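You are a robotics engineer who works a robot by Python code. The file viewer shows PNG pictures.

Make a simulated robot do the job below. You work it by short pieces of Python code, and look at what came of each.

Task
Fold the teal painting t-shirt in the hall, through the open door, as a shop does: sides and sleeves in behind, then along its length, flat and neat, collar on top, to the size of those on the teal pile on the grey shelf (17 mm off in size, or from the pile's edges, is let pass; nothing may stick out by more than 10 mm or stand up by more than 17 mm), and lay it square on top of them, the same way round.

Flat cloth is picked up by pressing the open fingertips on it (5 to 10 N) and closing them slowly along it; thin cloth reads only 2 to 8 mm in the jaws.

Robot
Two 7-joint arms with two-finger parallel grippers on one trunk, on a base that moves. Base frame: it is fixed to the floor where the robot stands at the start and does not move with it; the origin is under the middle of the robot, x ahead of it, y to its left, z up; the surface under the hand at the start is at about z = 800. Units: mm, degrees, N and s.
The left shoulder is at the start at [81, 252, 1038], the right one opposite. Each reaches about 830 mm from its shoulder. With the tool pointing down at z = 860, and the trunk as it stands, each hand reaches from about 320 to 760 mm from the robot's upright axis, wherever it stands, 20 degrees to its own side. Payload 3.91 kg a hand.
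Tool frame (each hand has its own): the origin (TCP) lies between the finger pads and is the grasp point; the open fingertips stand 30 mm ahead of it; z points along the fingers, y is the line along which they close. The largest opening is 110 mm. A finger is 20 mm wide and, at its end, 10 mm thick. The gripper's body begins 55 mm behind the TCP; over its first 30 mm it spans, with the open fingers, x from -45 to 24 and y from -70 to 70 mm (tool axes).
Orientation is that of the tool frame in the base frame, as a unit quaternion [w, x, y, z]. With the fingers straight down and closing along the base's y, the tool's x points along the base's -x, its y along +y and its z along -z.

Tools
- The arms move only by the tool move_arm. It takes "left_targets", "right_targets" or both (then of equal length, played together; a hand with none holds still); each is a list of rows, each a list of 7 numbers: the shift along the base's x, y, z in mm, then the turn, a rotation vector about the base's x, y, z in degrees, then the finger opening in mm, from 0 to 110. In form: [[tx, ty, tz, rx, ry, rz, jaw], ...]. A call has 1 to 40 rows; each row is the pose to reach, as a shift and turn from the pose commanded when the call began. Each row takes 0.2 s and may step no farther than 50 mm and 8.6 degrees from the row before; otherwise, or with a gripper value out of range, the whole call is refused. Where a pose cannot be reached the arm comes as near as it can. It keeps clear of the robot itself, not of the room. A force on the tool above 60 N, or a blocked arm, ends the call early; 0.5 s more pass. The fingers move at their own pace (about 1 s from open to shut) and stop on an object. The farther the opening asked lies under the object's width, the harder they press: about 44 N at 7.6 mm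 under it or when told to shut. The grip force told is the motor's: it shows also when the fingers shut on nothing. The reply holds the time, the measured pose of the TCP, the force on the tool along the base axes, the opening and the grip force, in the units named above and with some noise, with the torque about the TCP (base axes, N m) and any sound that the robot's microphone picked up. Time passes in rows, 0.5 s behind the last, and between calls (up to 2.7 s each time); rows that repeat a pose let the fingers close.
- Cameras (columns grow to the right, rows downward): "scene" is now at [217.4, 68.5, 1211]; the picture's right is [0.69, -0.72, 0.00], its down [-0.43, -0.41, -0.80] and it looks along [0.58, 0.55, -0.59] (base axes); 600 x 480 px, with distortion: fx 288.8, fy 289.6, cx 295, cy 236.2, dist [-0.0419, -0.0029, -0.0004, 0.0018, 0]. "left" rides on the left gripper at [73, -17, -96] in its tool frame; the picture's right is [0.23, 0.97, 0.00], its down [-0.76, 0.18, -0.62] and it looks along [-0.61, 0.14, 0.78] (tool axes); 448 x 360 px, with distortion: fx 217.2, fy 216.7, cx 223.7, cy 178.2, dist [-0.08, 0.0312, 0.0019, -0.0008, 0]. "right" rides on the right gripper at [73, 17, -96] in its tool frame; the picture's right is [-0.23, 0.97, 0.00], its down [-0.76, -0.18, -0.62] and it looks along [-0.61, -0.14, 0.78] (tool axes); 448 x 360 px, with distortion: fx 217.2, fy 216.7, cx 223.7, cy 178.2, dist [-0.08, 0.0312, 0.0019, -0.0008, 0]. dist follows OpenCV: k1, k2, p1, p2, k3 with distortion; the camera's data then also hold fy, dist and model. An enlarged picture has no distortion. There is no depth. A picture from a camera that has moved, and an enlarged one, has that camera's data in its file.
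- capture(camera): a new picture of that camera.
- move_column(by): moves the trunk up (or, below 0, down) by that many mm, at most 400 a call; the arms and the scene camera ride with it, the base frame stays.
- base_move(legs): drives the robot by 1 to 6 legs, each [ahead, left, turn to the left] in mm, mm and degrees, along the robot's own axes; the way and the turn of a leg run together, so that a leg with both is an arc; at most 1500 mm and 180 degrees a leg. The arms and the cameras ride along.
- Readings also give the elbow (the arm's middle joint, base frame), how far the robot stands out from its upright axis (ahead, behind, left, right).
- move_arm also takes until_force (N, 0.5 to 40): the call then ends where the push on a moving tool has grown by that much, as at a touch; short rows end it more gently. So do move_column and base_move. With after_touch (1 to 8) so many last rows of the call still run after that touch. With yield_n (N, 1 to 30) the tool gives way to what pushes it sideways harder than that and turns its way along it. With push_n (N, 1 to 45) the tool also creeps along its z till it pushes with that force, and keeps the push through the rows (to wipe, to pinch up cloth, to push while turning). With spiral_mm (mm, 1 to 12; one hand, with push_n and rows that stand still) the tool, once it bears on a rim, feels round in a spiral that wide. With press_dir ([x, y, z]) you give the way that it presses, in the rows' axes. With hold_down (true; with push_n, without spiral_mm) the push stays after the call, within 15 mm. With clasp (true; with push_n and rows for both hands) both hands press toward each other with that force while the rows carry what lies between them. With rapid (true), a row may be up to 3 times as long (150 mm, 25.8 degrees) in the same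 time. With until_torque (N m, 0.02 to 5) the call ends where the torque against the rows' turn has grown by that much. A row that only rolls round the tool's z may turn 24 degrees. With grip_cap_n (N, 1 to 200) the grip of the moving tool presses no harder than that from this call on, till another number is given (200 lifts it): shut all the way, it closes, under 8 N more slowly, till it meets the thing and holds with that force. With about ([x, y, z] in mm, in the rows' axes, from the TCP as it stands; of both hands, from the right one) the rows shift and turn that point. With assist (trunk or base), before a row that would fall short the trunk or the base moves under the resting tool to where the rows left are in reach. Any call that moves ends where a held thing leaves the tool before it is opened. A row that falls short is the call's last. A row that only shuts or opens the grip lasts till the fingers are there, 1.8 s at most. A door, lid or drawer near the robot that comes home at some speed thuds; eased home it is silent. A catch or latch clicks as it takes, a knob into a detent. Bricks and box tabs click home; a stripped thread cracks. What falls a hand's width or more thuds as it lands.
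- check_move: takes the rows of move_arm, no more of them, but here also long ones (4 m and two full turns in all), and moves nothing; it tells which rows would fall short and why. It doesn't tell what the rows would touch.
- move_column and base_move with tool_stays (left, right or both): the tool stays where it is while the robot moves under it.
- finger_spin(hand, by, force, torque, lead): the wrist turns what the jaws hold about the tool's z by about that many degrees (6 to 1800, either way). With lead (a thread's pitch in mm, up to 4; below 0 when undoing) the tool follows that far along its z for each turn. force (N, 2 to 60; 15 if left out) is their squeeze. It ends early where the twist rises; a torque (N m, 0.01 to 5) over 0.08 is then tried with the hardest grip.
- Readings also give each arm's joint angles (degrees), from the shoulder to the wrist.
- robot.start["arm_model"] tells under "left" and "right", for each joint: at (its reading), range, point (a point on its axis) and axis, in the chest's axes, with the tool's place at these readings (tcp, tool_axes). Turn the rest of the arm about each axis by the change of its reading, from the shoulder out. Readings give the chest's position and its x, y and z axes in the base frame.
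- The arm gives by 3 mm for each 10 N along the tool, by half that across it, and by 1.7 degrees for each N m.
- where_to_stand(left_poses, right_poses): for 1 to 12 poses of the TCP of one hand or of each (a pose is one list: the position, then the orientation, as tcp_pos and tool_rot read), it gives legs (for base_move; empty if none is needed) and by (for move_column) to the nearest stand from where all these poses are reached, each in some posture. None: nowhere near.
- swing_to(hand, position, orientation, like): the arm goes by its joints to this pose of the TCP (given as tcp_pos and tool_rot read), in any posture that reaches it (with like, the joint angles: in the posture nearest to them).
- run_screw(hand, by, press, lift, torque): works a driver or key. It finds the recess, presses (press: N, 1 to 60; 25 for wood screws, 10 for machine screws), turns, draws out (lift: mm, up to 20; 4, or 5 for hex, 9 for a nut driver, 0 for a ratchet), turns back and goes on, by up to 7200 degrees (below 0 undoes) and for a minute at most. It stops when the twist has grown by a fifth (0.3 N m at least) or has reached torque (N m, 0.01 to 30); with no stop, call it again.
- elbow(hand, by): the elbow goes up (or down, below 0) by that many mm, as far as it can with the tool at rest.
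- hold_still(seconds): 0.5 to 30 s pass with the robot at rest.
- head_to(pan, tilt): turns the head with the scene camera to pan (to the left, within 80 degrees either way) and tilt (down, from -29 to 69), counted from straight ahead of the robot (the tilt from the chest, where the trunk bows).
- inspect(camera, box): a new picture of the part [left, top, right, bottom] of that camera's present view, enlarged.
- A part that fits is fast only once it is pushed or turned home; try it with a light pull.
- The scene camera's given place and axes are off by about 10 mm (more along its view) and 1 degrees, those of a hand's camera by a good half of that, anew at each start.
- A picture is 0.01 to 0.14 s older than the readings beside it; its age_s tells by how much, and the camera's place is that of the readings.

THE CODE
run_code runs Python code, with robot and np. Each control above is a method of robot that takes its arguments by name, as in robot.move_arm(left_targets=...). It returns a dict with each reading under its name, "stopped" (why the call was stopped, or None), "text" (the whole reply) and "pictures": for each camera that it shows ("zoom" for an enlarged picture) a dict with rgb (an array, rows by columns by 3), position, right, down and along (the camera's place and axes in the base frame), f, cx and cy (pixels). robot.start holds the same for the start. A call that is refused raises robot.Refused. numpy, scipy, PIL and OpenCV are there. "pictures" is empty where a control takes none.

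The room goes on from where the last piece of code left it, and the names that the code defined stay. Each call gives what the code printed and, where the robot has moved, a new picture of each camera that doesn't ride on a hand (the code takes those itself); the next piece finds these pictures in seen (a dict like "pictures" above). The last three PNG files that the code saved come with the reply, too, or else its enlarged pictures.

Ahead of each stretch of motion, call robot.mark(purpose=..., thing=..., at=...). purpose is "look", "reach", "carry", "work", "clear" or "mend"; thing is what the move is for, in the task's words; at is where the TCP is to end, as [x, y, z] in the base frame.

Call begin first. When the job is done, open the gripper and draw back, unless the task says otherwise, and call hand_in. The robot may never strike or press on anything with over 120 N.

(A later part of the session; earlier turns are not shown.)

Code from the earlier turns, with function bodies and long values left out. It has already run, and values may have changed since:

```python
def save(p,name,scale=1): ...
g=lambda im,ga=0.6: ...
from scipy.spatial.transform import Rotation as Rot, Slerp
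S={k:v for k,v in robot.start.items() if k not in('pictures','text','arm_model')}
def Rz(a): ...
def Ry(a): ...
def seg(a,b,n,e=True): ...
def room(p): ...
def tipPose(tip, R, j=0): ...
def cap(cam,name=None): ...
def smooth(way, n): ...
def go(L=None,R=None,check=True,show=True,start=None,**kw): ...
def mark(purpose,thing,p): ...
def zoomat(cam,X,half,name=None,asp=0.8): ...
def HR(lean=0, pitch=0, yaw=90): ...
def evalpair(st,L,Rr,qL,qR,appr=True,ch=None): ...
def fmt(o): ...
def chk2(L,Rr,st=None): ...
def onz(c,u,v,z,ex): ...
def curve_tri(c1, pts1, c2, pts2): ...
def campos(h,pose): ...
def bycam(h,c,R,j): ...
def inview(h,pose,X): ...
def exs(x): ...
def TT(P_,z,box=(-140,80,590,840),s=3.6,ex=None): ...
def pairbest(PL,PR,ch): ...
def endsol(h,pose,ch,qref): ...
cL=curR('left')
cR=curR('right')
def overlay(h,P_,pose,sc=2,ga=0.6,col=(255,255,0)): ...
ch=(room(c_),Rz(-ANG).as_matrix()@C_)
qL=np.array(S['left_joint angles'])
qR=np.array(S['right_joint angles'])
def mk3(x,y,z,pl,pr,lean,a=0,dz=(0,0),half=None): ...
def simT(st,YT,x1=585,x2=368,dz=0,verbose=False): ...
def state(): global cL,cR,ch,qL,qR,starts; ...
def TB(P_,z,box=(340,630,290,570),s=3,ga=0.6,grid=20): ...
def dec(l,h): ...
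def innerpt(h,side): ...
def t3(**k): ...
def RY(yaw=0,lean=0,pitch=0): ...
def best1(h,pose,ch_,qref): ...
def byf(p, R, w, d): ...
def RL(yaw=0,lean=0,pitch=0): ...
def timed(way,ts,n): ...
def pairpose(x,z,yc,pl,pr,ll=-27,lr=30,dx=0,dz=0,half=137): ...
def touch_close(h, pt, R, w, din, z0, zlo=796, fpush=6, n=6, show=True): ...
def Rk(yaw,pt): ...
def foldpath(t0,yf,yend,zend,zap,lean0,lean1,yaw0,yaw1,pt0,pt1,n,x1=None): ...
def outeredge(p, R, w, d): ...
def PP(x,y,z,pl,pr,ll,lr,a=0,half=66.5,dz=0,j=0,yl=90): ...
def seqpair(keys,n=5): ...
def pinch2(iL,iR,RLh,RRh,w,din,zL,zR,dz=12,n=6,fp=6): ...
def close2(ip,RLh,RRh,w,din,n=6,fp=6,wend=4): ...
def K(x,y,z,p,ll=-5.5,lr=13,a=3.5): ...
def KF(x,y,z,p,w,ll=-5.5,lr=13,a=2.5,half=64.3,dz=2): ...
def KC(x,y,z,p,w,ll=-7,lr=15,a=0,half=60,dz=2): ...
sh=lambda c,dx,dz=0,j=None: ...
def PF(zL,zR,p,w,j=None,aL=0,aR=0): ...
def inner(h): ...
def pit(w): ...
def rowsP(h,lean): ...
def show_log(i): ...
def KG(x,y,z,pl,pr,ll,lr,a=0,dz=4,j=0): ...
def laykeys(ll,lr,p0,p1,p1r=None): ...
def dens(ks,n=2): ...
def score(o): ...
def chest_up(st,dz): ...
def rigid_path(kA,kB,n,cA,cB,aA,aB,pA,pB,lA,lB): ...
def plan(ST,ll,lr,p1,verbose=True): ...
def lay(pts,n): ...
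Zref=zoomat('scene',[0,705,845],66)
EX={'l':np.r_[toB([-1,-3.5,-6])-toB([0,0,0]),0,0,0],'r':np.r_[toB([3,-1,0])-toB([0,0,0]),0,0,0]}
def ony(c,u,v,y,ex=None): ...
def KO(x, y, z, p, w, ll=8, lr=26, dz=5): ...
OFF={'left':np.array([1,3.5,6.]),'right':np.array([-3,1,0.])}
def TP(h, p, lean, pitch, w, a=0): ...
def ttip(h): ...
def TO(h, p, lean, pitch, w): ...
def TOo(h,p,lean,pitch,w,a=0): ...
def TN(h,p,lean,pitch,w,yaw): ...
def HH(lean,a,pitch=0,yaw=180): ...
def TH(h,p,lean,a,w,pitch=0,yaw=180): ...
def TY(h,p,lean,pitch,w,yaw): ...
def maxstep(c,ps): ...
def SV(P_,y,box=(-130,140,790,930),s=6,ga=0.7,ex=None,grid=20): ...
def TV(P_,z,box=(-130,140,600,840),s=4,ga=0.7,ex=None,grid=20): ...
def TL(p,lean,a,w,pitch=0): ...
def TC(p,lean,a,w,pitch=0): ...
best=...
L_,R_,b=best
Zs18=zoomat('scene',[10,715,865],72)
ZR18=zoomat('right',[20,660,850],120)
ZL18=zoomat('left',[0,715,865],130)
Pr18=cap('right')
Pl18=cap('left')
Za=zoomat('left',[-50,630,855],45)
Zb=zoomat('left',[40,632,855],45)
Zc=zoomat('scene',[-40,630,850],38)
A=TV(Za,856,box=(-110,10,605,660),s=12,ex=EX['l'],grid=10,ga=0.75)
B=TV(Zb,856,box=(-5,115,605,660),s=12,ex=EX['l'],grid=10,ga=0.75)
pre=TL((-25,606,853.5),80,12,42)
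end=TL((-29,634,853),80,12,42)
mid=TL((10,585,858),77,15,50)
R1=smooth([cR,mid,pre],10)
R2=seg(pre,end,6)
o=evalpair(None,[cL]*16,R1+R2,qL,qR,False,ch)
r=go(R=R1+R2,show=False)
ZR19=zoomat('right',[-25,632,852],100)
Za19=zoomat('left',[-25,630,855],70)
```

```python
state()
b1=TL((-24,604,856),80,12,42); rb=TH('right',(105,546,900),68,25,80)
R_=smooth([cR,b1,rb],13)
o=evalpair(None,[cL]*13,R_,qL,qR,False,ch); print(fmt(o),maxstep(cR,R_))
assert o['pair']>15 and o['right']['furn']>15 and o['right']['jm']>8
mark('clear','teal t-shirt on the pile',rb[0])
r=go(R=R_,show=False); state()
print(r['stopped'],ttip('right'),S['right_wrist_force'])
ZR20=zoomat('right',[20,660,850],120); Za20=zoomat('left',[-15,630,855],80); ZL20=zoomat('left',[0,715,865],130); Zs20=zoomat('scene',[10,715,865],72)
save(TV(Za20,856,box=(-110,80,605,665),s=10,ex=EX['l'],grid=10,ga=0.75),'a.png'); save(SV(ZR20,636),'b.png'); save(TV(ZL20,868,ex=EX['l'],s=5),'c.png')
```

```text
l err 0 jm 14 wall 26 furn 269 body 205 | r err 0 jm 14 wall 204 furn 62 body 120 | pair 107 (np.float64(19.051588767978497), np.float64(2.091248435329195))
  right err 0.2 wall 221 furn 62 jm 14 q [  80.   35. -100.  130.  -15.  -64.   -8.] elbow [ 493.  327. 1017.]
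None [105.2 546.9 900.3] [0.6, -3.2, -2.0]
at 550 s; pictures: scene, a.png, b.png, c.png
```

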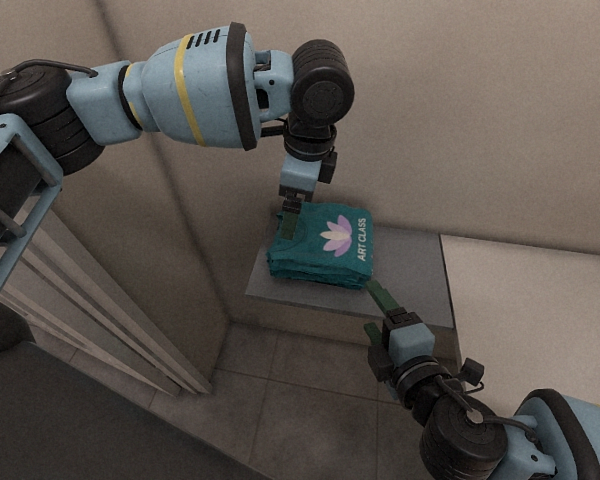

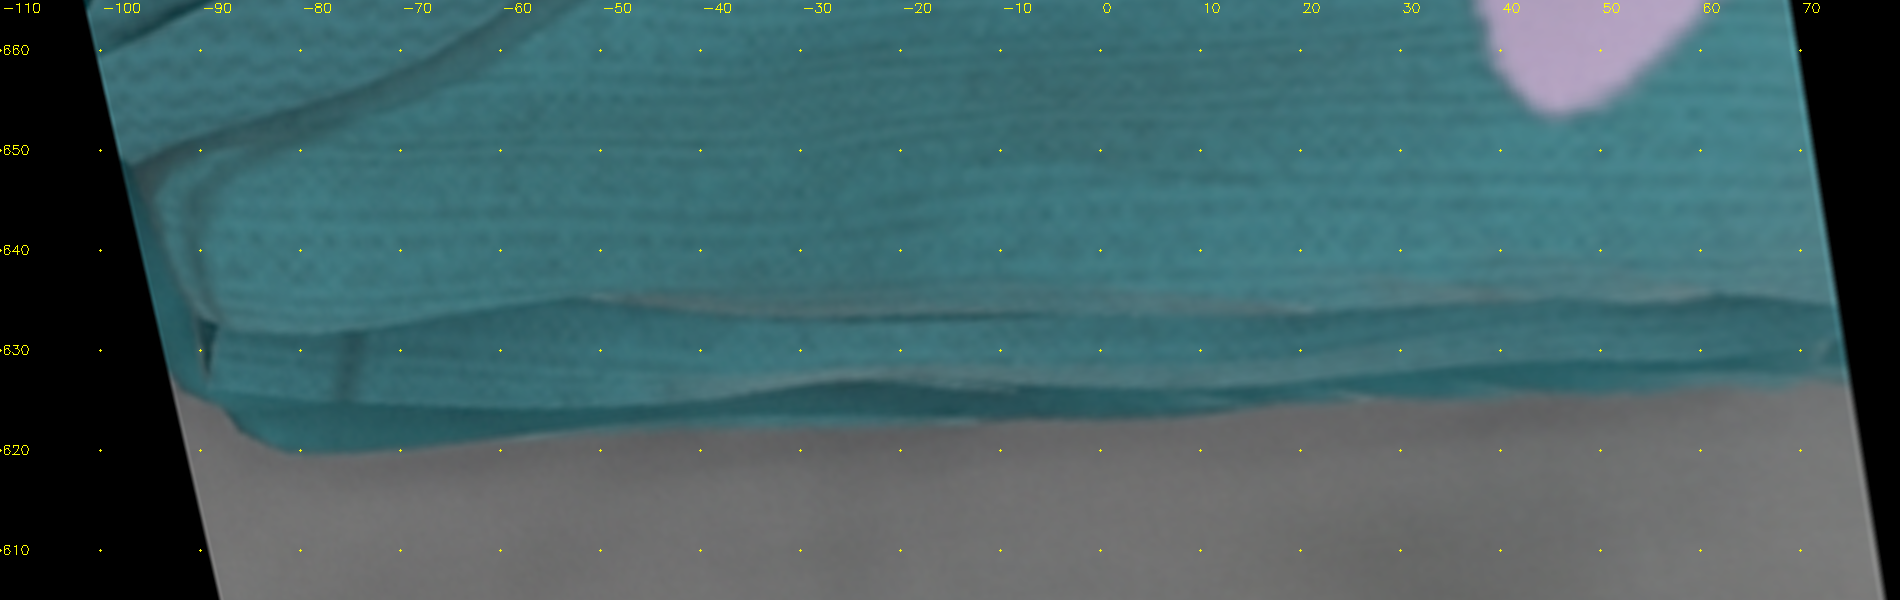

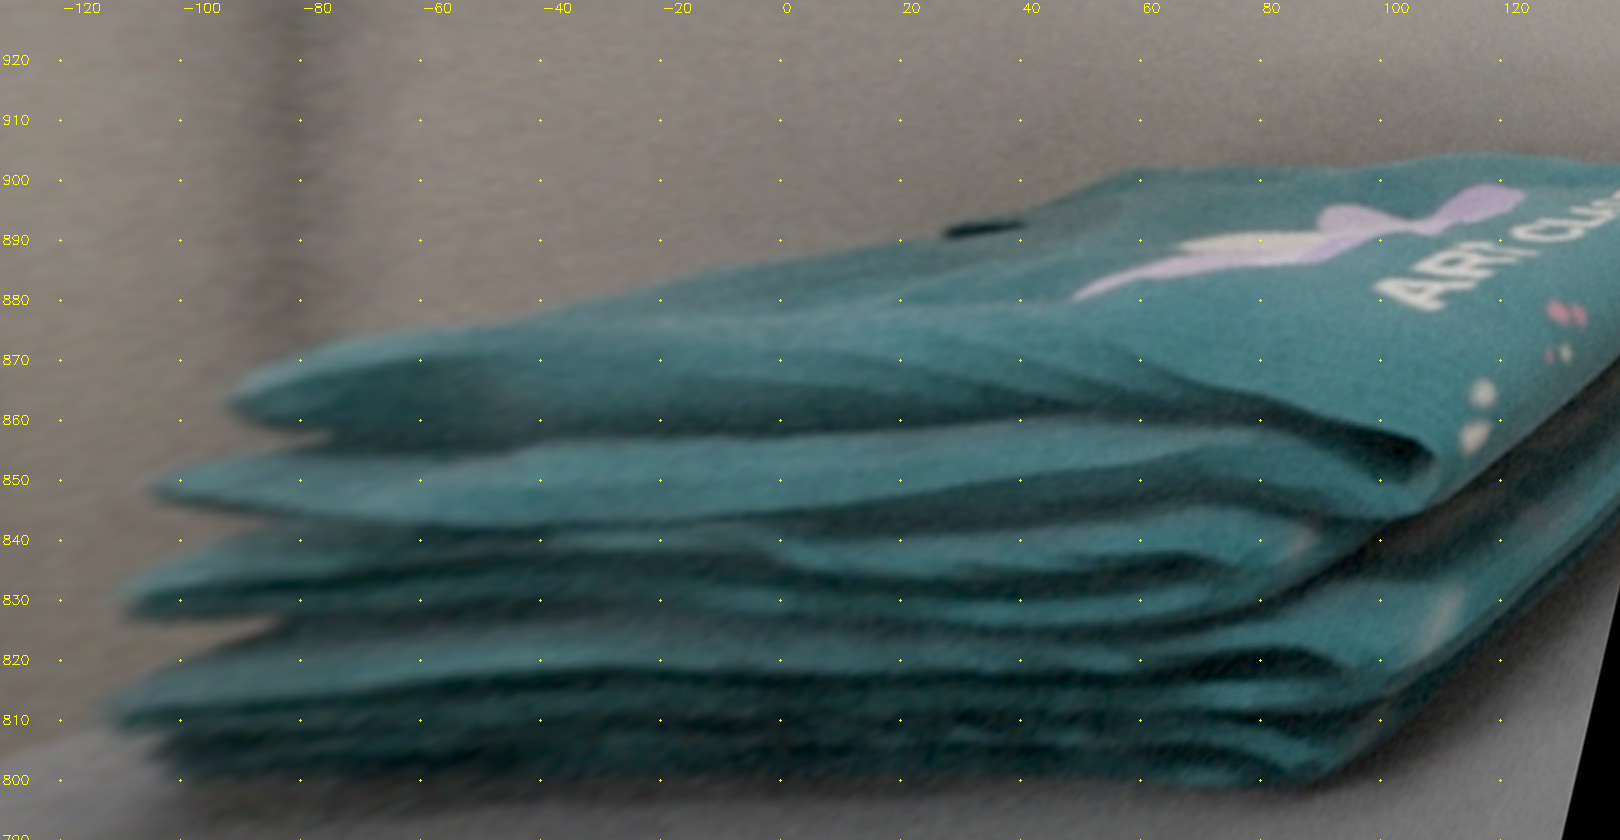

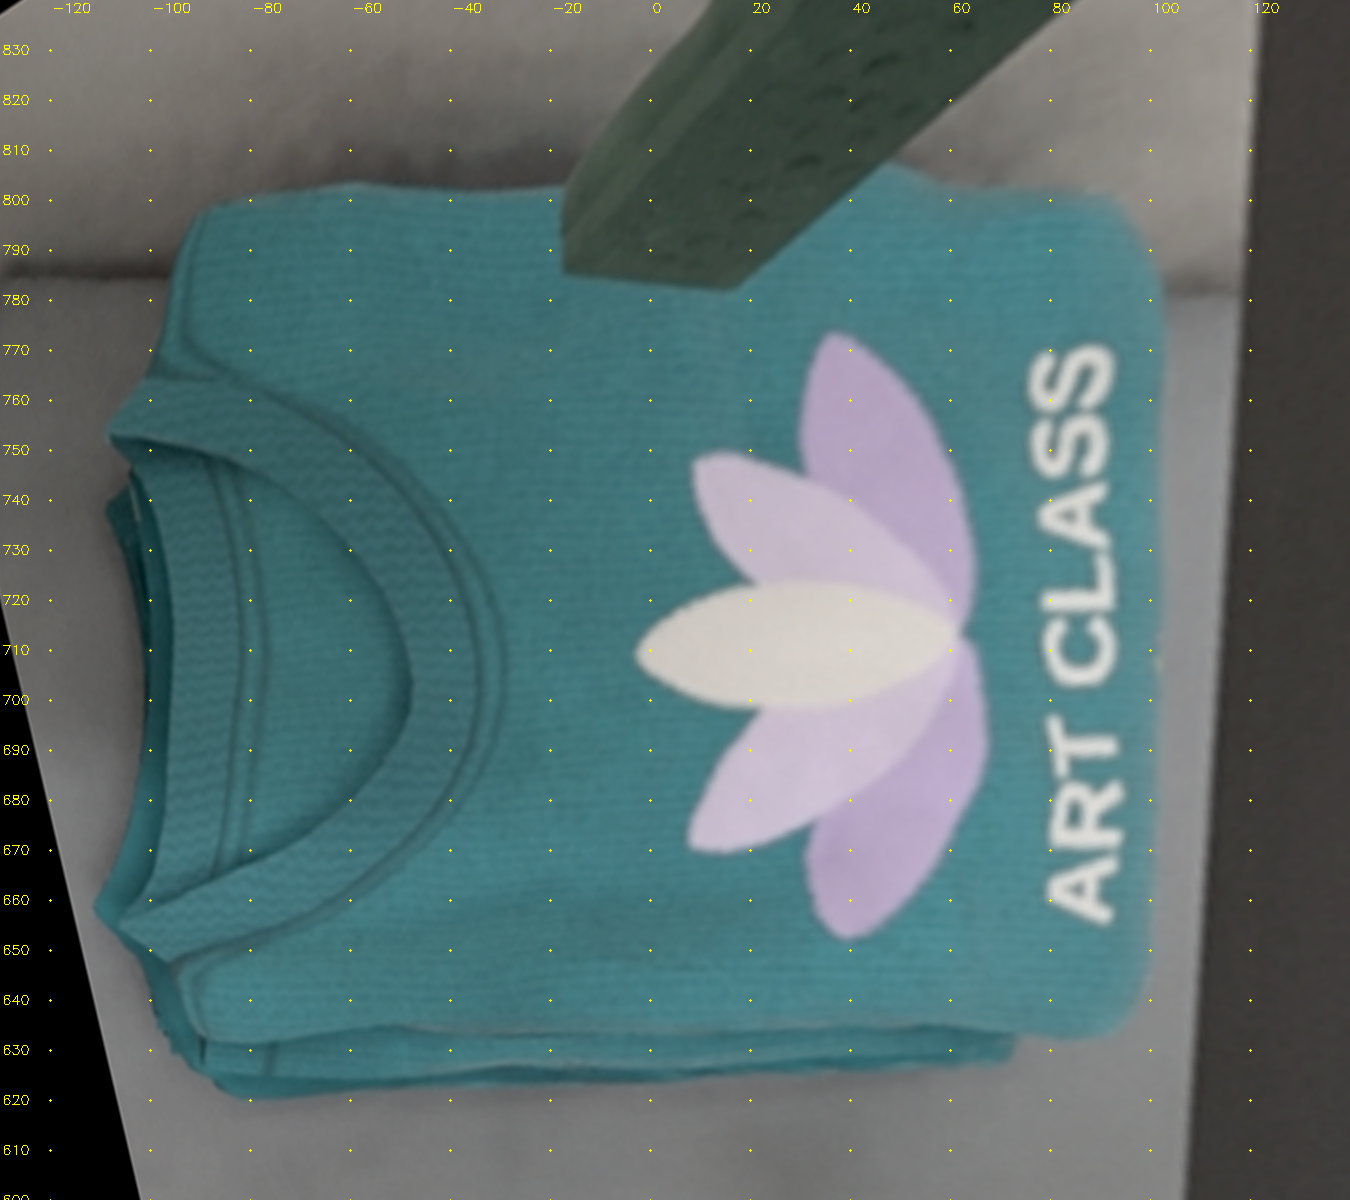

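```python
Zs21=zoomat('scene',[70,650,835],30); Zs22=zoomat('scene',[-80,640,835],30)
A=TV(Zref,836,box=(-130,140,590,700),s=6,ga=0.7); B=TV(Zs20,836,box=(-130,140,590,700),s=6,ga=0.7)
save(np.vstack([A,B]),'a.png')
ZRe=zoomat('right',[95,690,838],60)
save(np.rot90(g(ZRe['rgb'],0.5),-1).copy(),'b.png',2.5); save(g(Zs21['rgb'],0.6),'c.png',2)
```

```text
at 550 s; pictures: a.png, b.png, c.png
```

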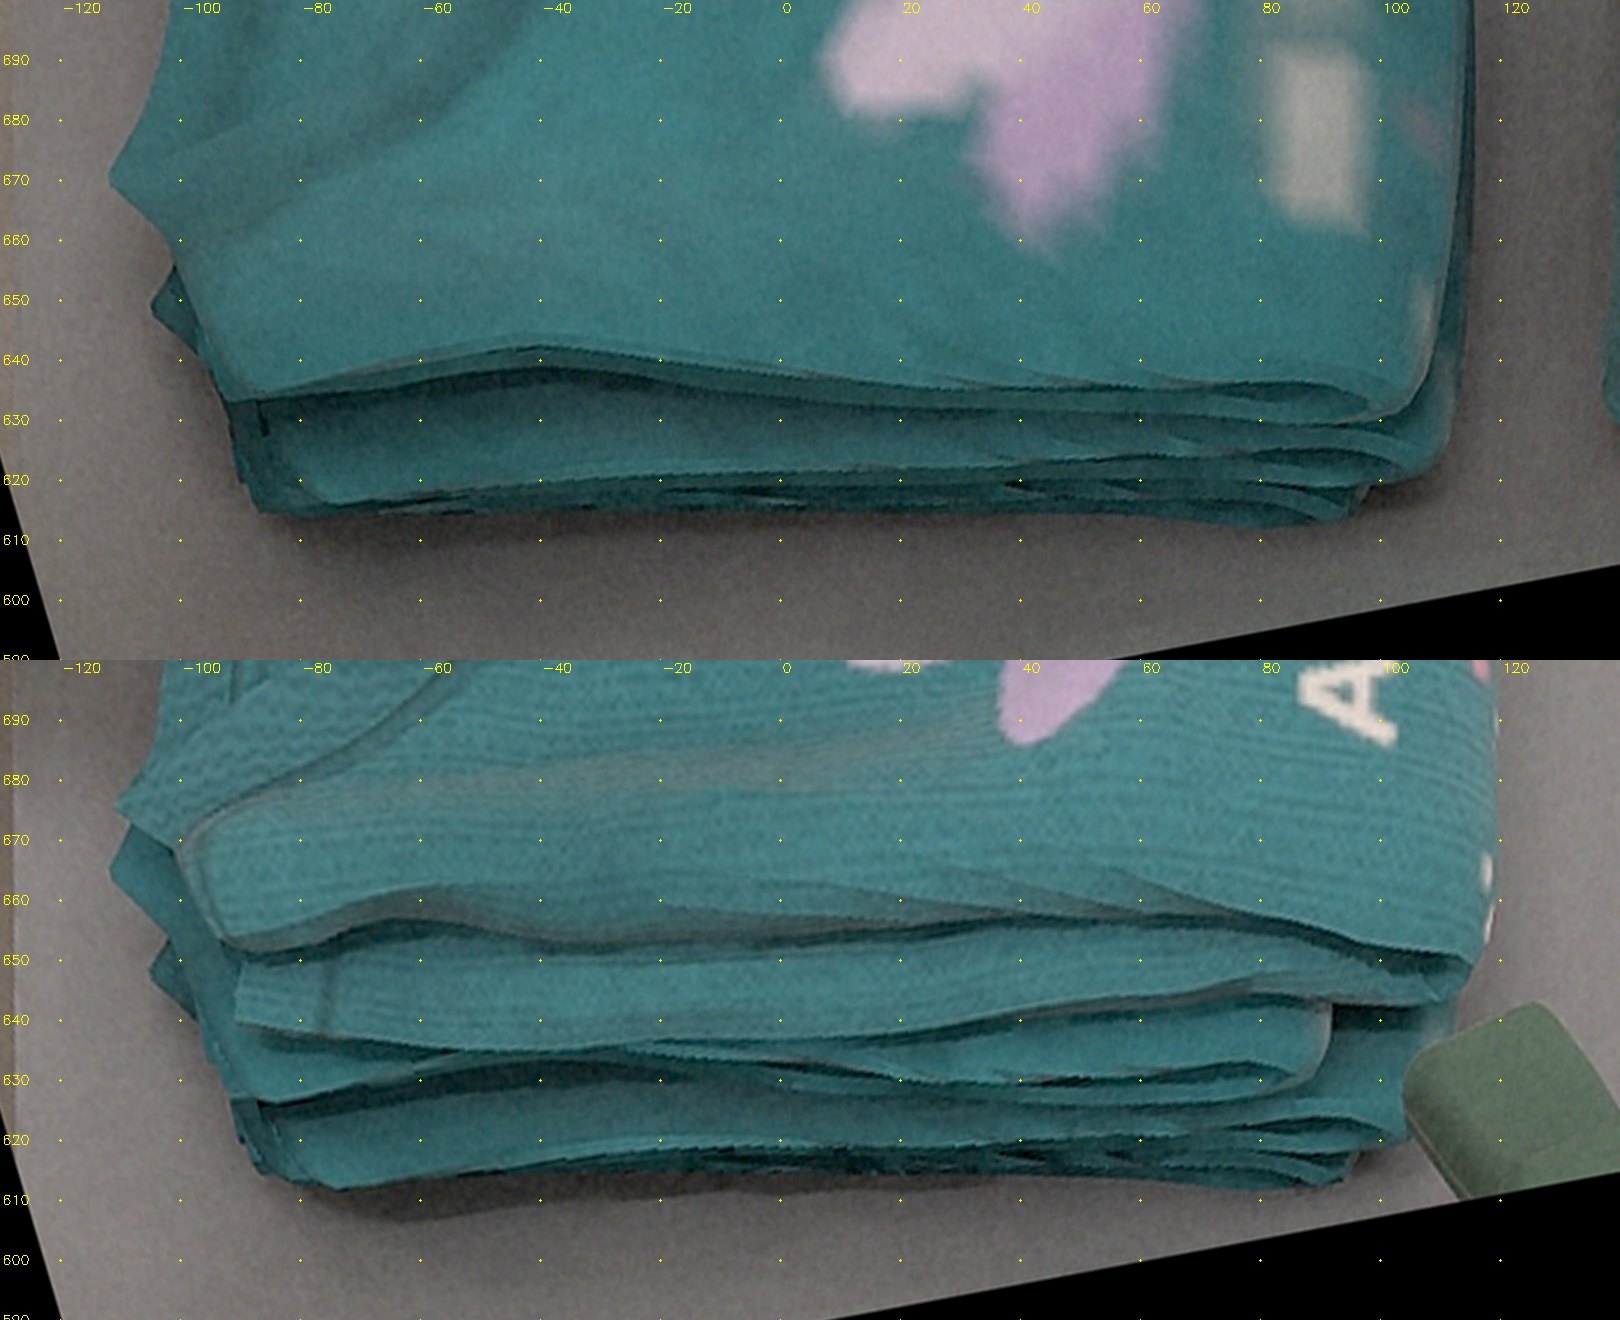

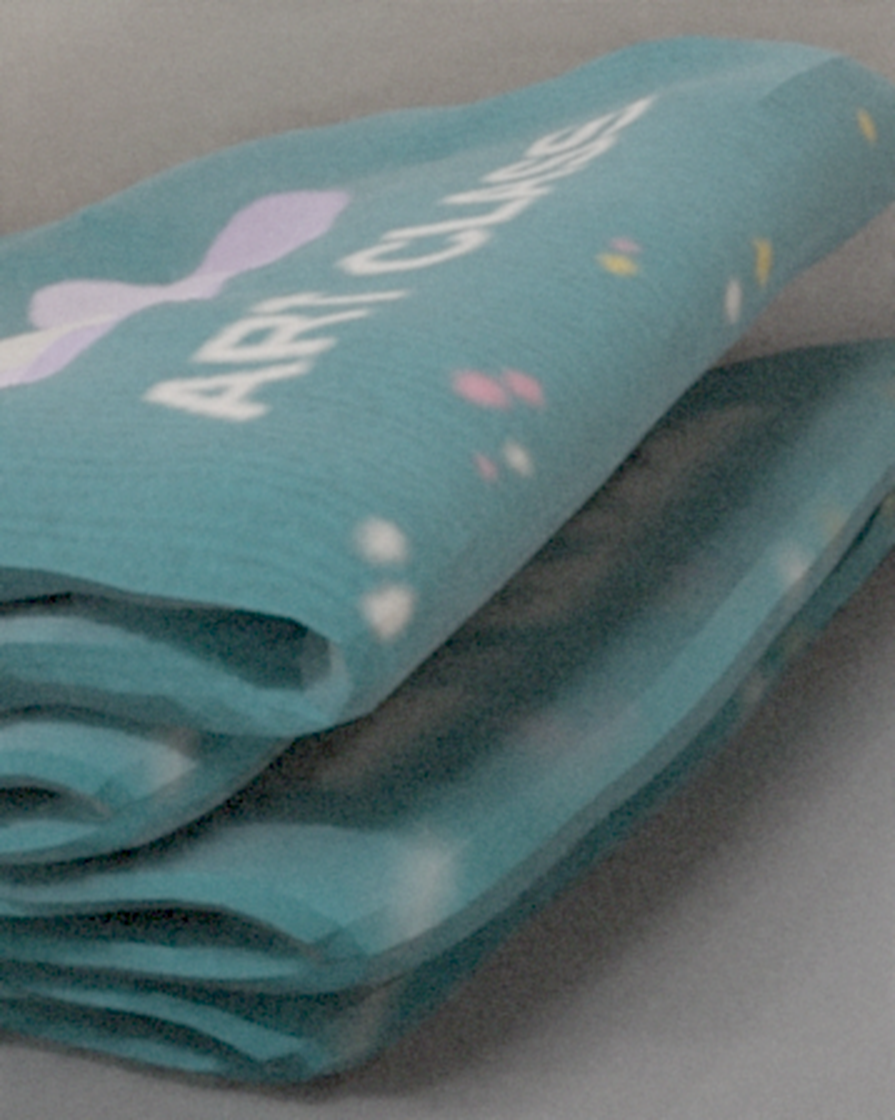

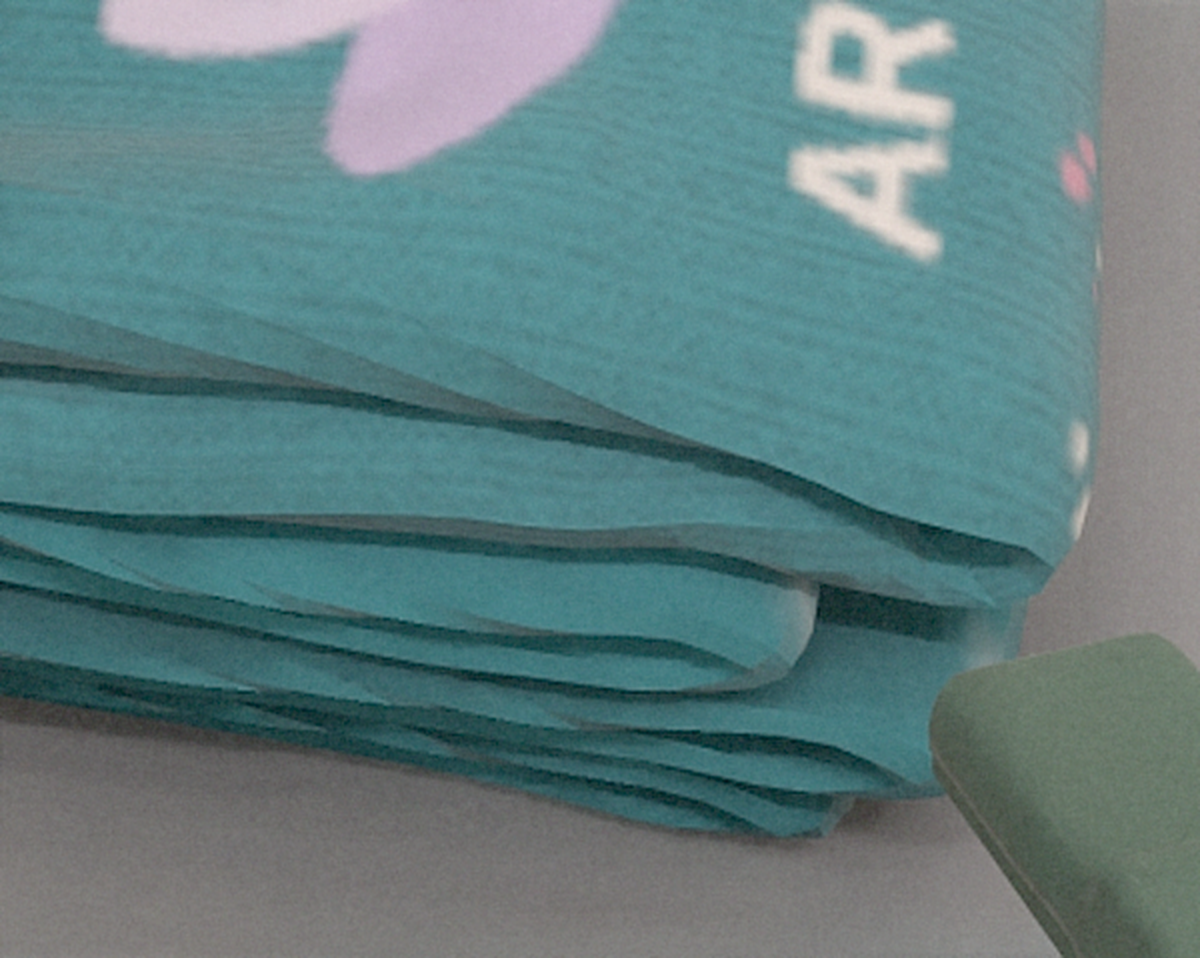

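```python
state()
def HL(lean,a,roll=0,yaw=0): return Ry(-roll)*Rz(a)*HR(lean,0,yaw)   # roll>0: +x side goes up
def low(h,p,R,w):
    ax=R.apply([0,1,0]); ax=ax*np.sign(ax[2]); return tipPose(np.array(p,float)+OFF[h]+ax*w/2,R,w)
Rpre=low('right',(175,690,880),HH(55,72),26)
for yaw in (0,180):
  for lean in (78,86):
    for a in (-25,-15,-5,5):
        L0=low('left',(128,675,839),HL(lean,a,0,yaw),70); L1=low('left',(101,675,839),HL(lean,a,0,yaw),70)
        L2=tipPose(np.array([85,675,910.])+OFF['left'],HL(lean,a,35,yaw),0)
        mid=(np.array([60,610,960.]),Slerp([0,1],Rot.concatenate([cL[1],L0[1]]))(0.55),80)
        L_=smooth([cL,mid,L0],18)+seg(L0,L1,3)+seg(L1,L2,5)
        R_=seg(cR,low('right',(215,690,900),HH(55,72),26),10); R_+=[R_[-1]]*(len(L_)-10)
        o=evalpair(None,L_,R_,qL,qR,False,ch); print(yaw,lean,a,fmt(o),np.round(o['left']['q']))
```

```text
0 78 -25 l err 0 jm 16 wall 25 furn 80 body 144 | r err 0 jm 10 wall 63 furn 111 body 132 | pair 74 [  90.   28. -115.  107.  -42.  -79.   58.]
0 78 -15 l err 0 jm 16 wall 25 furn 97 body 143 | r err 0 jm 10 wall 63 furn 111 body 132 | pair 73 [  96.   22. -120.  109.  -27.  -90.   60.]
0 78 -5 l err 0 jm 15 wall 26 furn 103 body 144 | r err 0 jm 10 wall 63 furn 111 body 132 | pair 71 [ 100.   16. -120.  109.  -13.  -98.   63.]
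0 78 5 l err 0 jm 11 wall 27 furn 105 body 146 | r err 0 jm 10 wall 63 furn 111 body 132 | pair 69 [ 103.   11. -119.  107.    1. -102.   66.]
0 86 -25 l err 0 jm 16 wall 24 furn 66 body 141 | r err 0 jm 10 wall 63 furn 111 body 132 | pair 78 [  90.   22. -119.  102.  -46.  -89.   63.]
0 86 -15 l err 0 jm 16 wall 25 furn 87 body 140 | r err 0 jm 10 wall 63 furn 111 body 132 | pair 76 [  95.   16. -123.  103.  -30.  -98.   64.]
0 86 -5 l err 0 jm 10 wall 26 furn 92 body 141 | r err 0 jm 10 wall 63 furn 111 body 132 | pair 73 [  99.   11. -123.  103.  -15. -105.   66.]
0 86 5 l err 0 jm 6 wall 26 furn 92 body 144 | r err 0 jm 10 wall 63 furn 111 body 132 | pair 70 [ 102.    7. -121.  101.   -1. -109.   69.]
180 78 -25 l err 0 jm 1 wall -45 furn 80 body 51 | r err 0 jm 10 wall 63 furn 111 body 132 | pair 74 [ 24.   5. -30. 107. -47. -19. 171.]
180 78 -15 l err 0 jm 1 wall -43 furn 99 body 32 | r err 0 jm 10 wall 63 furn 111 body 132 | pair 73 [ 24.   1. -32. 109. -50. -32. 171.]
180 78 -5 l err 0 jm 1 wall 39 furn 105 body 124 | r err 0 jm 10 wall 63 furn 111 body 132 | pair 49 [ 118.    1. -141.  109.    7.  -99.  -92.]
180 78 5 l err 0 jm 1 wall 38 furn 105 body 123 | r err 0 jm 10 wall 63 furn 111 body 132 | pair 46 [ 121.   -4. -140.  107.   23.  -97.  -89.]
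180 86 -25 l err 0 jm 8 wall -55 furn 66 body -40 | r err 0 jm 10 wall 63 furn 111 body 132 | pair 78 [ 16. -15. -14. 102. -49.   2. 155.]
180 86 -15 l err 0 jm 1 wall -54 furn 87 body -53 | r err 0 jm 10 wall 63 furn 111 body 132 | pair 76 [ 15. -22. -15. 103. -71.  -7. 171.]
180 86 -5 l err 0 jm 1 wall 40 furn 92 body 121 | r err 0 jm 10 wall 63 furn 111 body 132 | pair 44 [ 112.   -0. -139.  103.    4. -107.  -95.]
180 86 5 l err 0 jm 1 wall 39 furn 92 body 123 | r err 0 jm 10 wall 63 furn 111 body 132 | pair 44 [ 115.   -4. -137.  101.   19. -106.  -92.]
at 550 s; pictures: none, as the robot has not moved
```

```python
for aR,lR in ((72,55),(62,55),(72,48),(80,50)):
    RR=HH(lR,aR)
    Rw=low('right',(205,680,880),RR,26)
    L0=low('left',(131,668,838),HL(82,-3),70); L1=low('left',(103,672,837),HL(82,-3),70)
    Lc=tipPose(np.array([98,675,868.])+OFF['left'],HL(82,-3,12),0)
    L2=tipPose(np.array([86,674,908.])+OFF['left'],HL(88,-3,33),0)
    mid=(np.array([75,590,955.]),Slerp([0,1],Rot.concatenate([cL[1],L0[1]]))(0.6),80)
    L_=smooth([cL,mid,L0],20)+seg(L0,L1,3)+seg(L1,Lc,3)+seg(Lc,L2,4)
    R_=seg(cR,Rw,12); R_+=[R_[-1]]*(len(L_)-12)
    Rg=low('right',(86,708,828),RR,26)
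    R2=seg(Rw,Rg,6); L_+=[L2]*6; R_+=R2
    o=evalpair(None,L_,R_,qL,qR,False,ch); print(aR,lR,fmt(o),np.round(o['left']['q']),np.round(o['right']['q']))
    o=evalpair(None,L_[:30],R_[:30],qL,qR,False,ch); print('   ',fmt(o),np.round(o['right']['q']))
print([tuple(np.round(p[0]+p[1].apply([0,0,30])-OFF['left']).astype(int).tolist()) for p in L_[:20]])
```

```text
72 55 l err 0 jm 7 wall 26 furn 97 body 135 | r err 0 jm 13 wall 45 furn 93 body 130 | pair 12 [ 100.    8. -125.  101.  -10. -108.   67.] [ 110.    9. -131.   64.   13.   28.  -15.]
    l err 0 jm 7 wall 26 furn 97 body 135 | r err 0 jm 13 wall 73 furn 109 body 130 | pair 53 [ 120.   26. -134.   77.   11.   33.  -17.]
62 55 l err 0 jm 7 wall 26 furn 97 body 135 | r err 0 jm 12 wall 69 furn 97 body 129 | pair 4 [ 100.    8. -125.  101.  -10. -108.   67.] [ 111.   12. -129.   73.   20.   13.  -18.]
    l err 0 jm 7 wall 26 furn 97 body 135 | r err 0 jm 12 wall 97 furn 109 body 129 | pair 52 [ 122.   29. -135.   86.   18.   20.  -19.]
72 48 l err 0 jm 7 wall 26 furn 97 body 135 | r err 0 jm 1 wall 42 furn 110 body 130 | pair 6 [ 100.    8. -125.  101.  -10. -108.   67.] [ 117.    2. -143.   64.   23.   28.  -14.]
    l err 0 jm 7 wall 26 furn 97 body 135 | r err 0 jm 1 wall 70 furn 110 body 130 | pair 51 [ 128.   19. -146.   78.   20.   33.  -18.]
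80 50 l err 0 jm 7 wall 26 furn 97 body 135 | r err 0 jm 5 wall 26 furn 109 body 130 | pair 13 [ 100.    8. -125.  101.  -10. -108.   67.] [ 113.    2. -139.   55.   15.   39.  -14.]
    l err 0 jm 7 wall 26 furn 97 body 135 | r err 0 jm 5 wall 54 furn 110 body 130 | pair 52 [ 124.   19. -142.   71.   13.   43.  -18.]
[(-39, 649, 986), (-31, 643, 983), (-22, 636, 980), (-13, 629, 976), (-2, 623, 972), (9, 618, 967), (21, 613, 961), (32, 610, 955), (44, 609, 948), (56, 608, 941), (67, 609, 934), (77, 611, 927), (87, 615, 920), (96, 622, 912), (104, 631, 904), (112, 640, 896), (118, 649, 889), (123, 658, 883), (128, 666, 877), (131, 673, 873)]
at 550 s; pictures: none, as the robot has not moved
```

```python
state()
RR=HH(56,72)
Rw=low('right',(190,690,850),RR,26)
Rm=(np.array([185,600,915.]),Slerp([0,1],Rot.concatenate([cR[1],Rw[1]]))(0.45),50)
L0=low('left',(132,668,839),HL(82,-4),70)
sl=Slerp([0,1],Rot.concatenate([cL[1],L0[1]]))
m1=tipPose(np.array([55,600,960.])+OFF['left'],sl(0.45),90); m2=tipPose(np.array([128,615,895.])+OFF['left'],sl(0.85),75)
L_=smooth([cL,m1,m2,L0],22); R_=smooth([cR,Rm,Rw],15); R_+=[R_[-1]]*7
o=evalpair(None,L_,R_,qL,qR,False,ch); print(fmt(o),maxstep(cL,L_),maxstep(cR,R_))
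def lowtip(h,p):
    ax=p[1].apply([0,1,0]); ax=ax*np.sign(ax[2]); return np.round(p[0]+p[1].apply([0,0,30])-OFF[h]-ax*p[2]/2).astype(int).tolist()
print([lowtip('left',p) for p in L_]); print([lowtip('right',p) for p in R_[:15]])
print('L body low z',[round(float(min((p[0]+p[1].apply([x,y,z]))[2] for x in(-45,24) for y in(-70,70) for z in(-55,-85))-6)) for p in L_[-6:]],
      'body front y',round(float(max((L0[0]+L0[1].apply([x,y,-55]))[1] for x in(-45,24) for y in(-70,70)))))
print(chk2(L_,R_)[:200])
```

```text
l err 0 jm 9 wall 26 furn 104 body 129 | r err 0 jm 14 wall 64 furn 107 body 129 | pair 40 (np.float64(17.442559929699005), np.float64(4.6175327940695325)) (np.float64(17.629046075055097), np.float64(4.167646119315861))
[[-39, 596, 981], [-32, 590, 979], [-24, 585, 975], [-15, 579, 971], [-5, 573, 965], [5, 568, 959], [17, 564, 953], [28, 561, 946], [40, 562, 939], [52, 565, 932], [64, 570, 924], [78, 575, 914], [91, 581, 902], [104, 586, 891], [114, 591, 880], [121, 596, 870], [126, 601, 862], [128, 608, 856], [130, 622, 850], [131, 639, 846], [132, 655, 842], [132, 668, 839]]
[[120, 540, 865], [129, 549, 867], [141, 559, 869], [152, 571, 872], [164, 584, 874], [172, 598, 877], [178, 611, 879], [182, 624, 879], [185, 637, 877], [187, 649, 873], [189, 660, 868], [190, 670, 863], [190, 678, 858], [190, 685, 854], [190, 690, 850]]
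L body low z [861, 849, 839, 830, 822, 816] body front y 604
every row is in reach
at 550 s; pictures: scene
```

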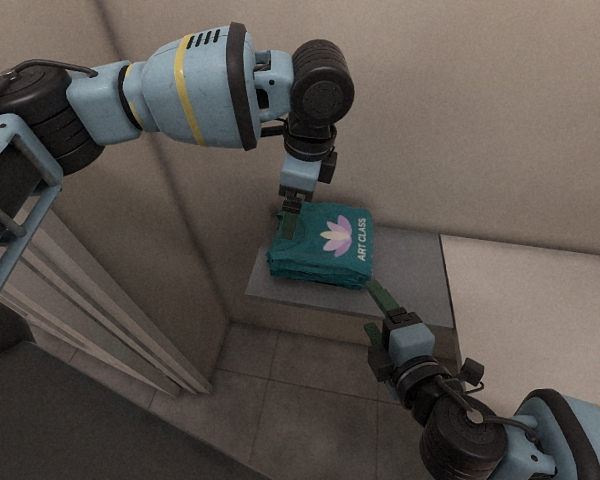

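```python
mark('mend','top shirt of the teal pile (its fold end was drawn in)',L0[0])
r=go(L=L_,R=R_,show=False); state()
print(r['stopped'],ttip('left'),ttip('right'),S['left_wrist_force'],S['right_wrist_force'])
ZR23=zoomat('right',[100,705,842],110); ZL23=zoomat('left',[100,645,845],90); Pl23=cap('left'); Pr23=cap('right')
save(np.rot90(g(ZR23['rgb'],0.55),-1).copy(),'a.png',2.5); save(np.rot90(g(ZL23['rgb'],0.6),1).copy(),'b.png',2.5); save(SV(ZL23,632,box=(30,160,795,895),s=10,ex=[0,-3.5,-6],grid=10),'c.png')
print(np.round(room(np.array(Pr23['position']))),np.round(room(np.array(Pl23['position']))))
```

```text
left err 0.0 wall 26 furn 104 jm 9 q [ 104.   -3. -131.   93.    7. -101.   43.] elbow [-106.  531. 1110.]
  right err 0.0 wall 130 furn 107 jm 14 q [ 114.   24. -130.   71.    9.   34.  -17.] elbow [ 456.  407. 1163.]
None [132.1 672.2 873.9] [182.7 691.3 861. ] [-0.2, -0.1, -0.3] [1.6, -3.2, 0.1]
[310. 727. 919.] [ 51. 555. 879.]
at 555 s; pictures: scene, a.png, b.png, c.png
```

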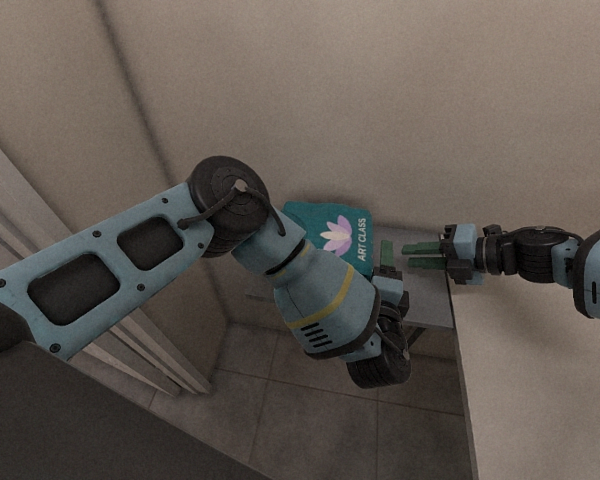

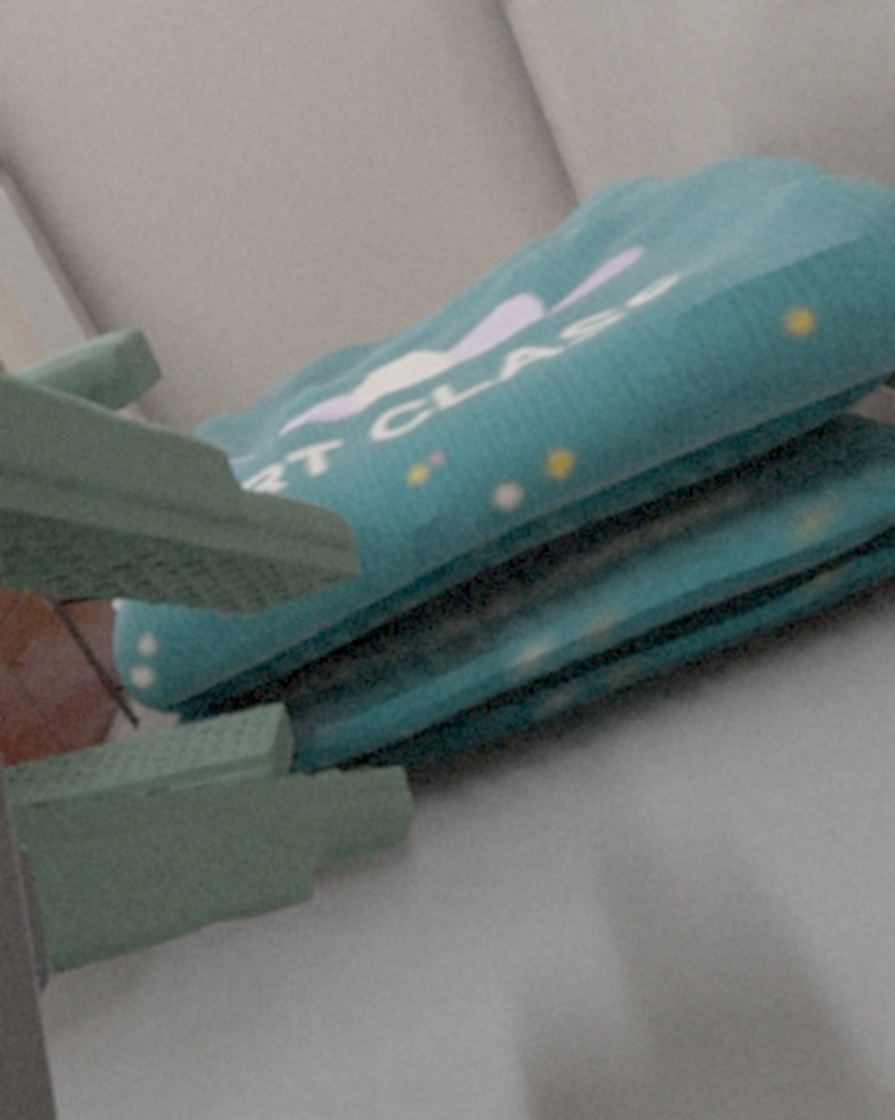

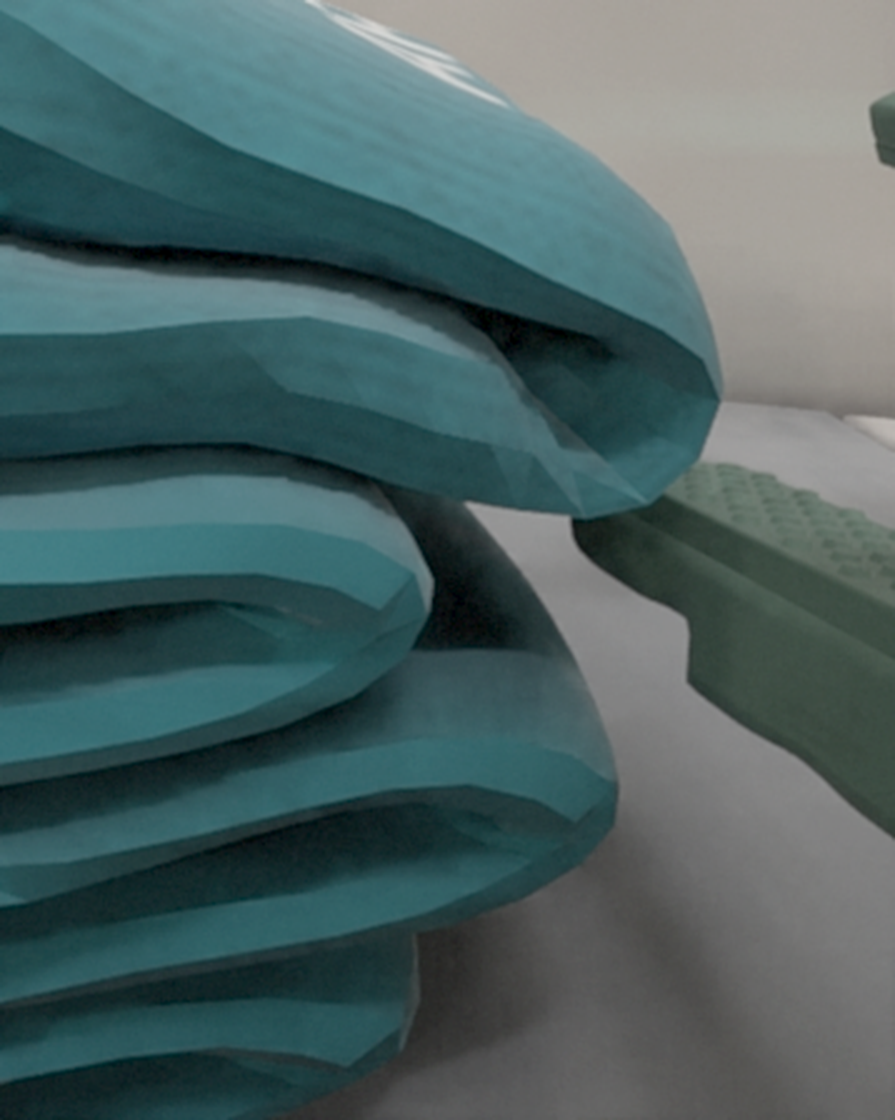

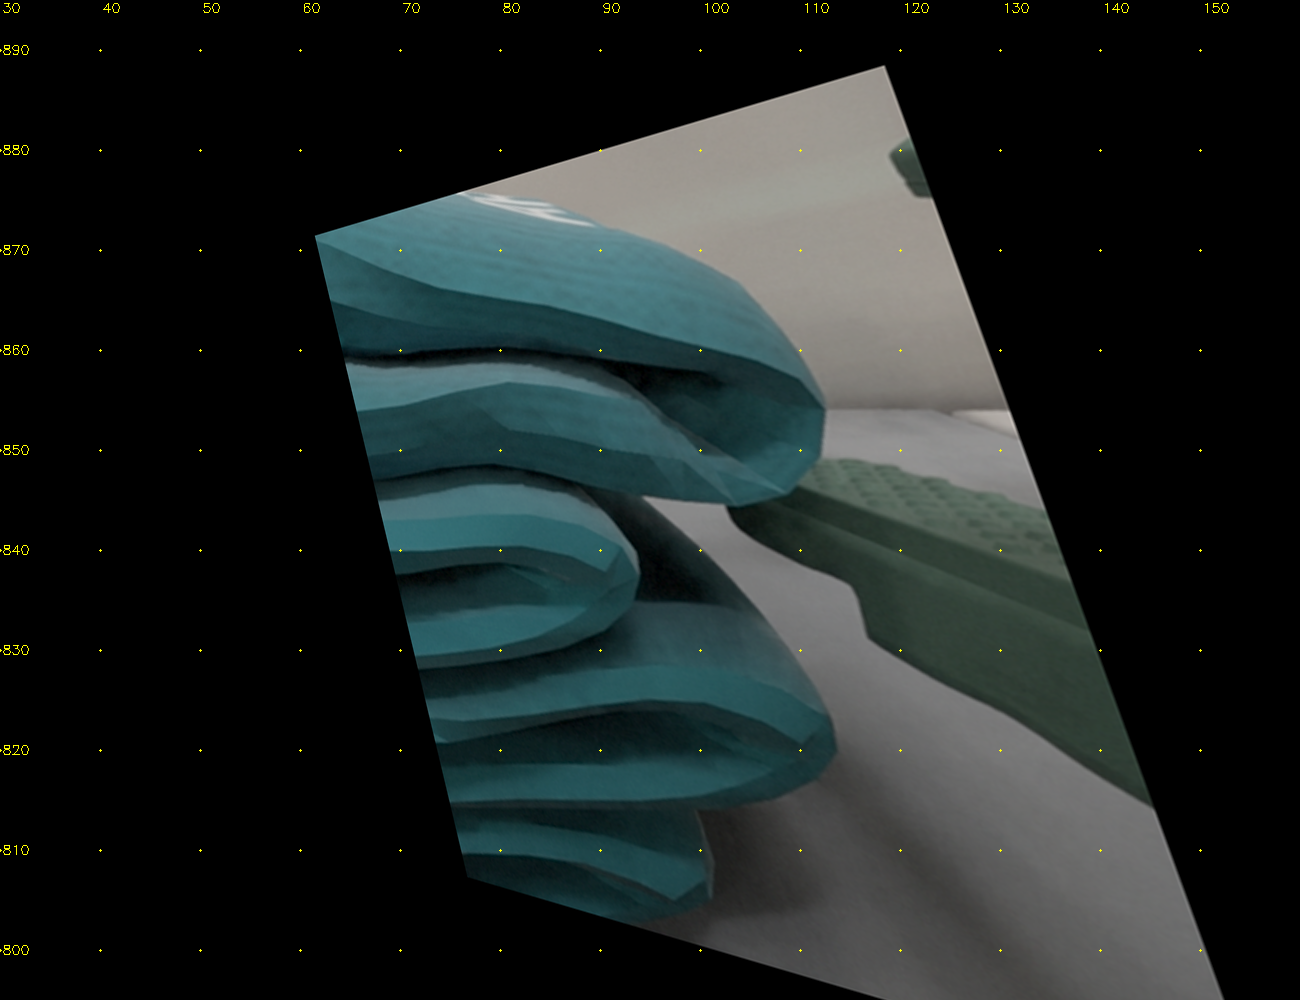

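```python
state()
print(ttip('left'),ttip('right'))
L1=low('left',(105,670,837),HL(82,-3),70)
L_=seg(cL,L1,5)
o=evalpair(None,L_,[cR]*5,qL,qR,False,ch); print(fmt(o))
mark('mend','teal t-shirt (lift its fold end off the pile)',L1[0])
r=go(L=L_,show=False); state()
print(r['stopped'],ttip('left'),S['left_wrist_force'])
ZR24=zoomat('right',[100,700,842],120); ZL24=zoomat('left',[90,640,850],110)
save(np.rot90(g(ZR24['rgb'],0.55),-1).copy(),'a.png',2.5); save(SV(ZL24,632,box=(30,160,795,895),s=10,ex=[0,-3.5,-6],grid=10),'b.png')
```

```text
[132.1 672.2 873.9] [182.7 691.3 861. ]
l err 0 jm 13 wall 154 furn 101 body 172 | r err 0 jm 16 wall 64 furn 107 body 216 | pair 43
  left err 0.1 wall 185 furn 101 jm 13 q [ 105.    0. -132.   96.    6. -102.   44.] elbow [-125.  537. 1111.]
None [105.6 675.4 872.1] [0.4, 0.1, 0.1]
at 557 s; pictures: scene, a.png, b.png
```

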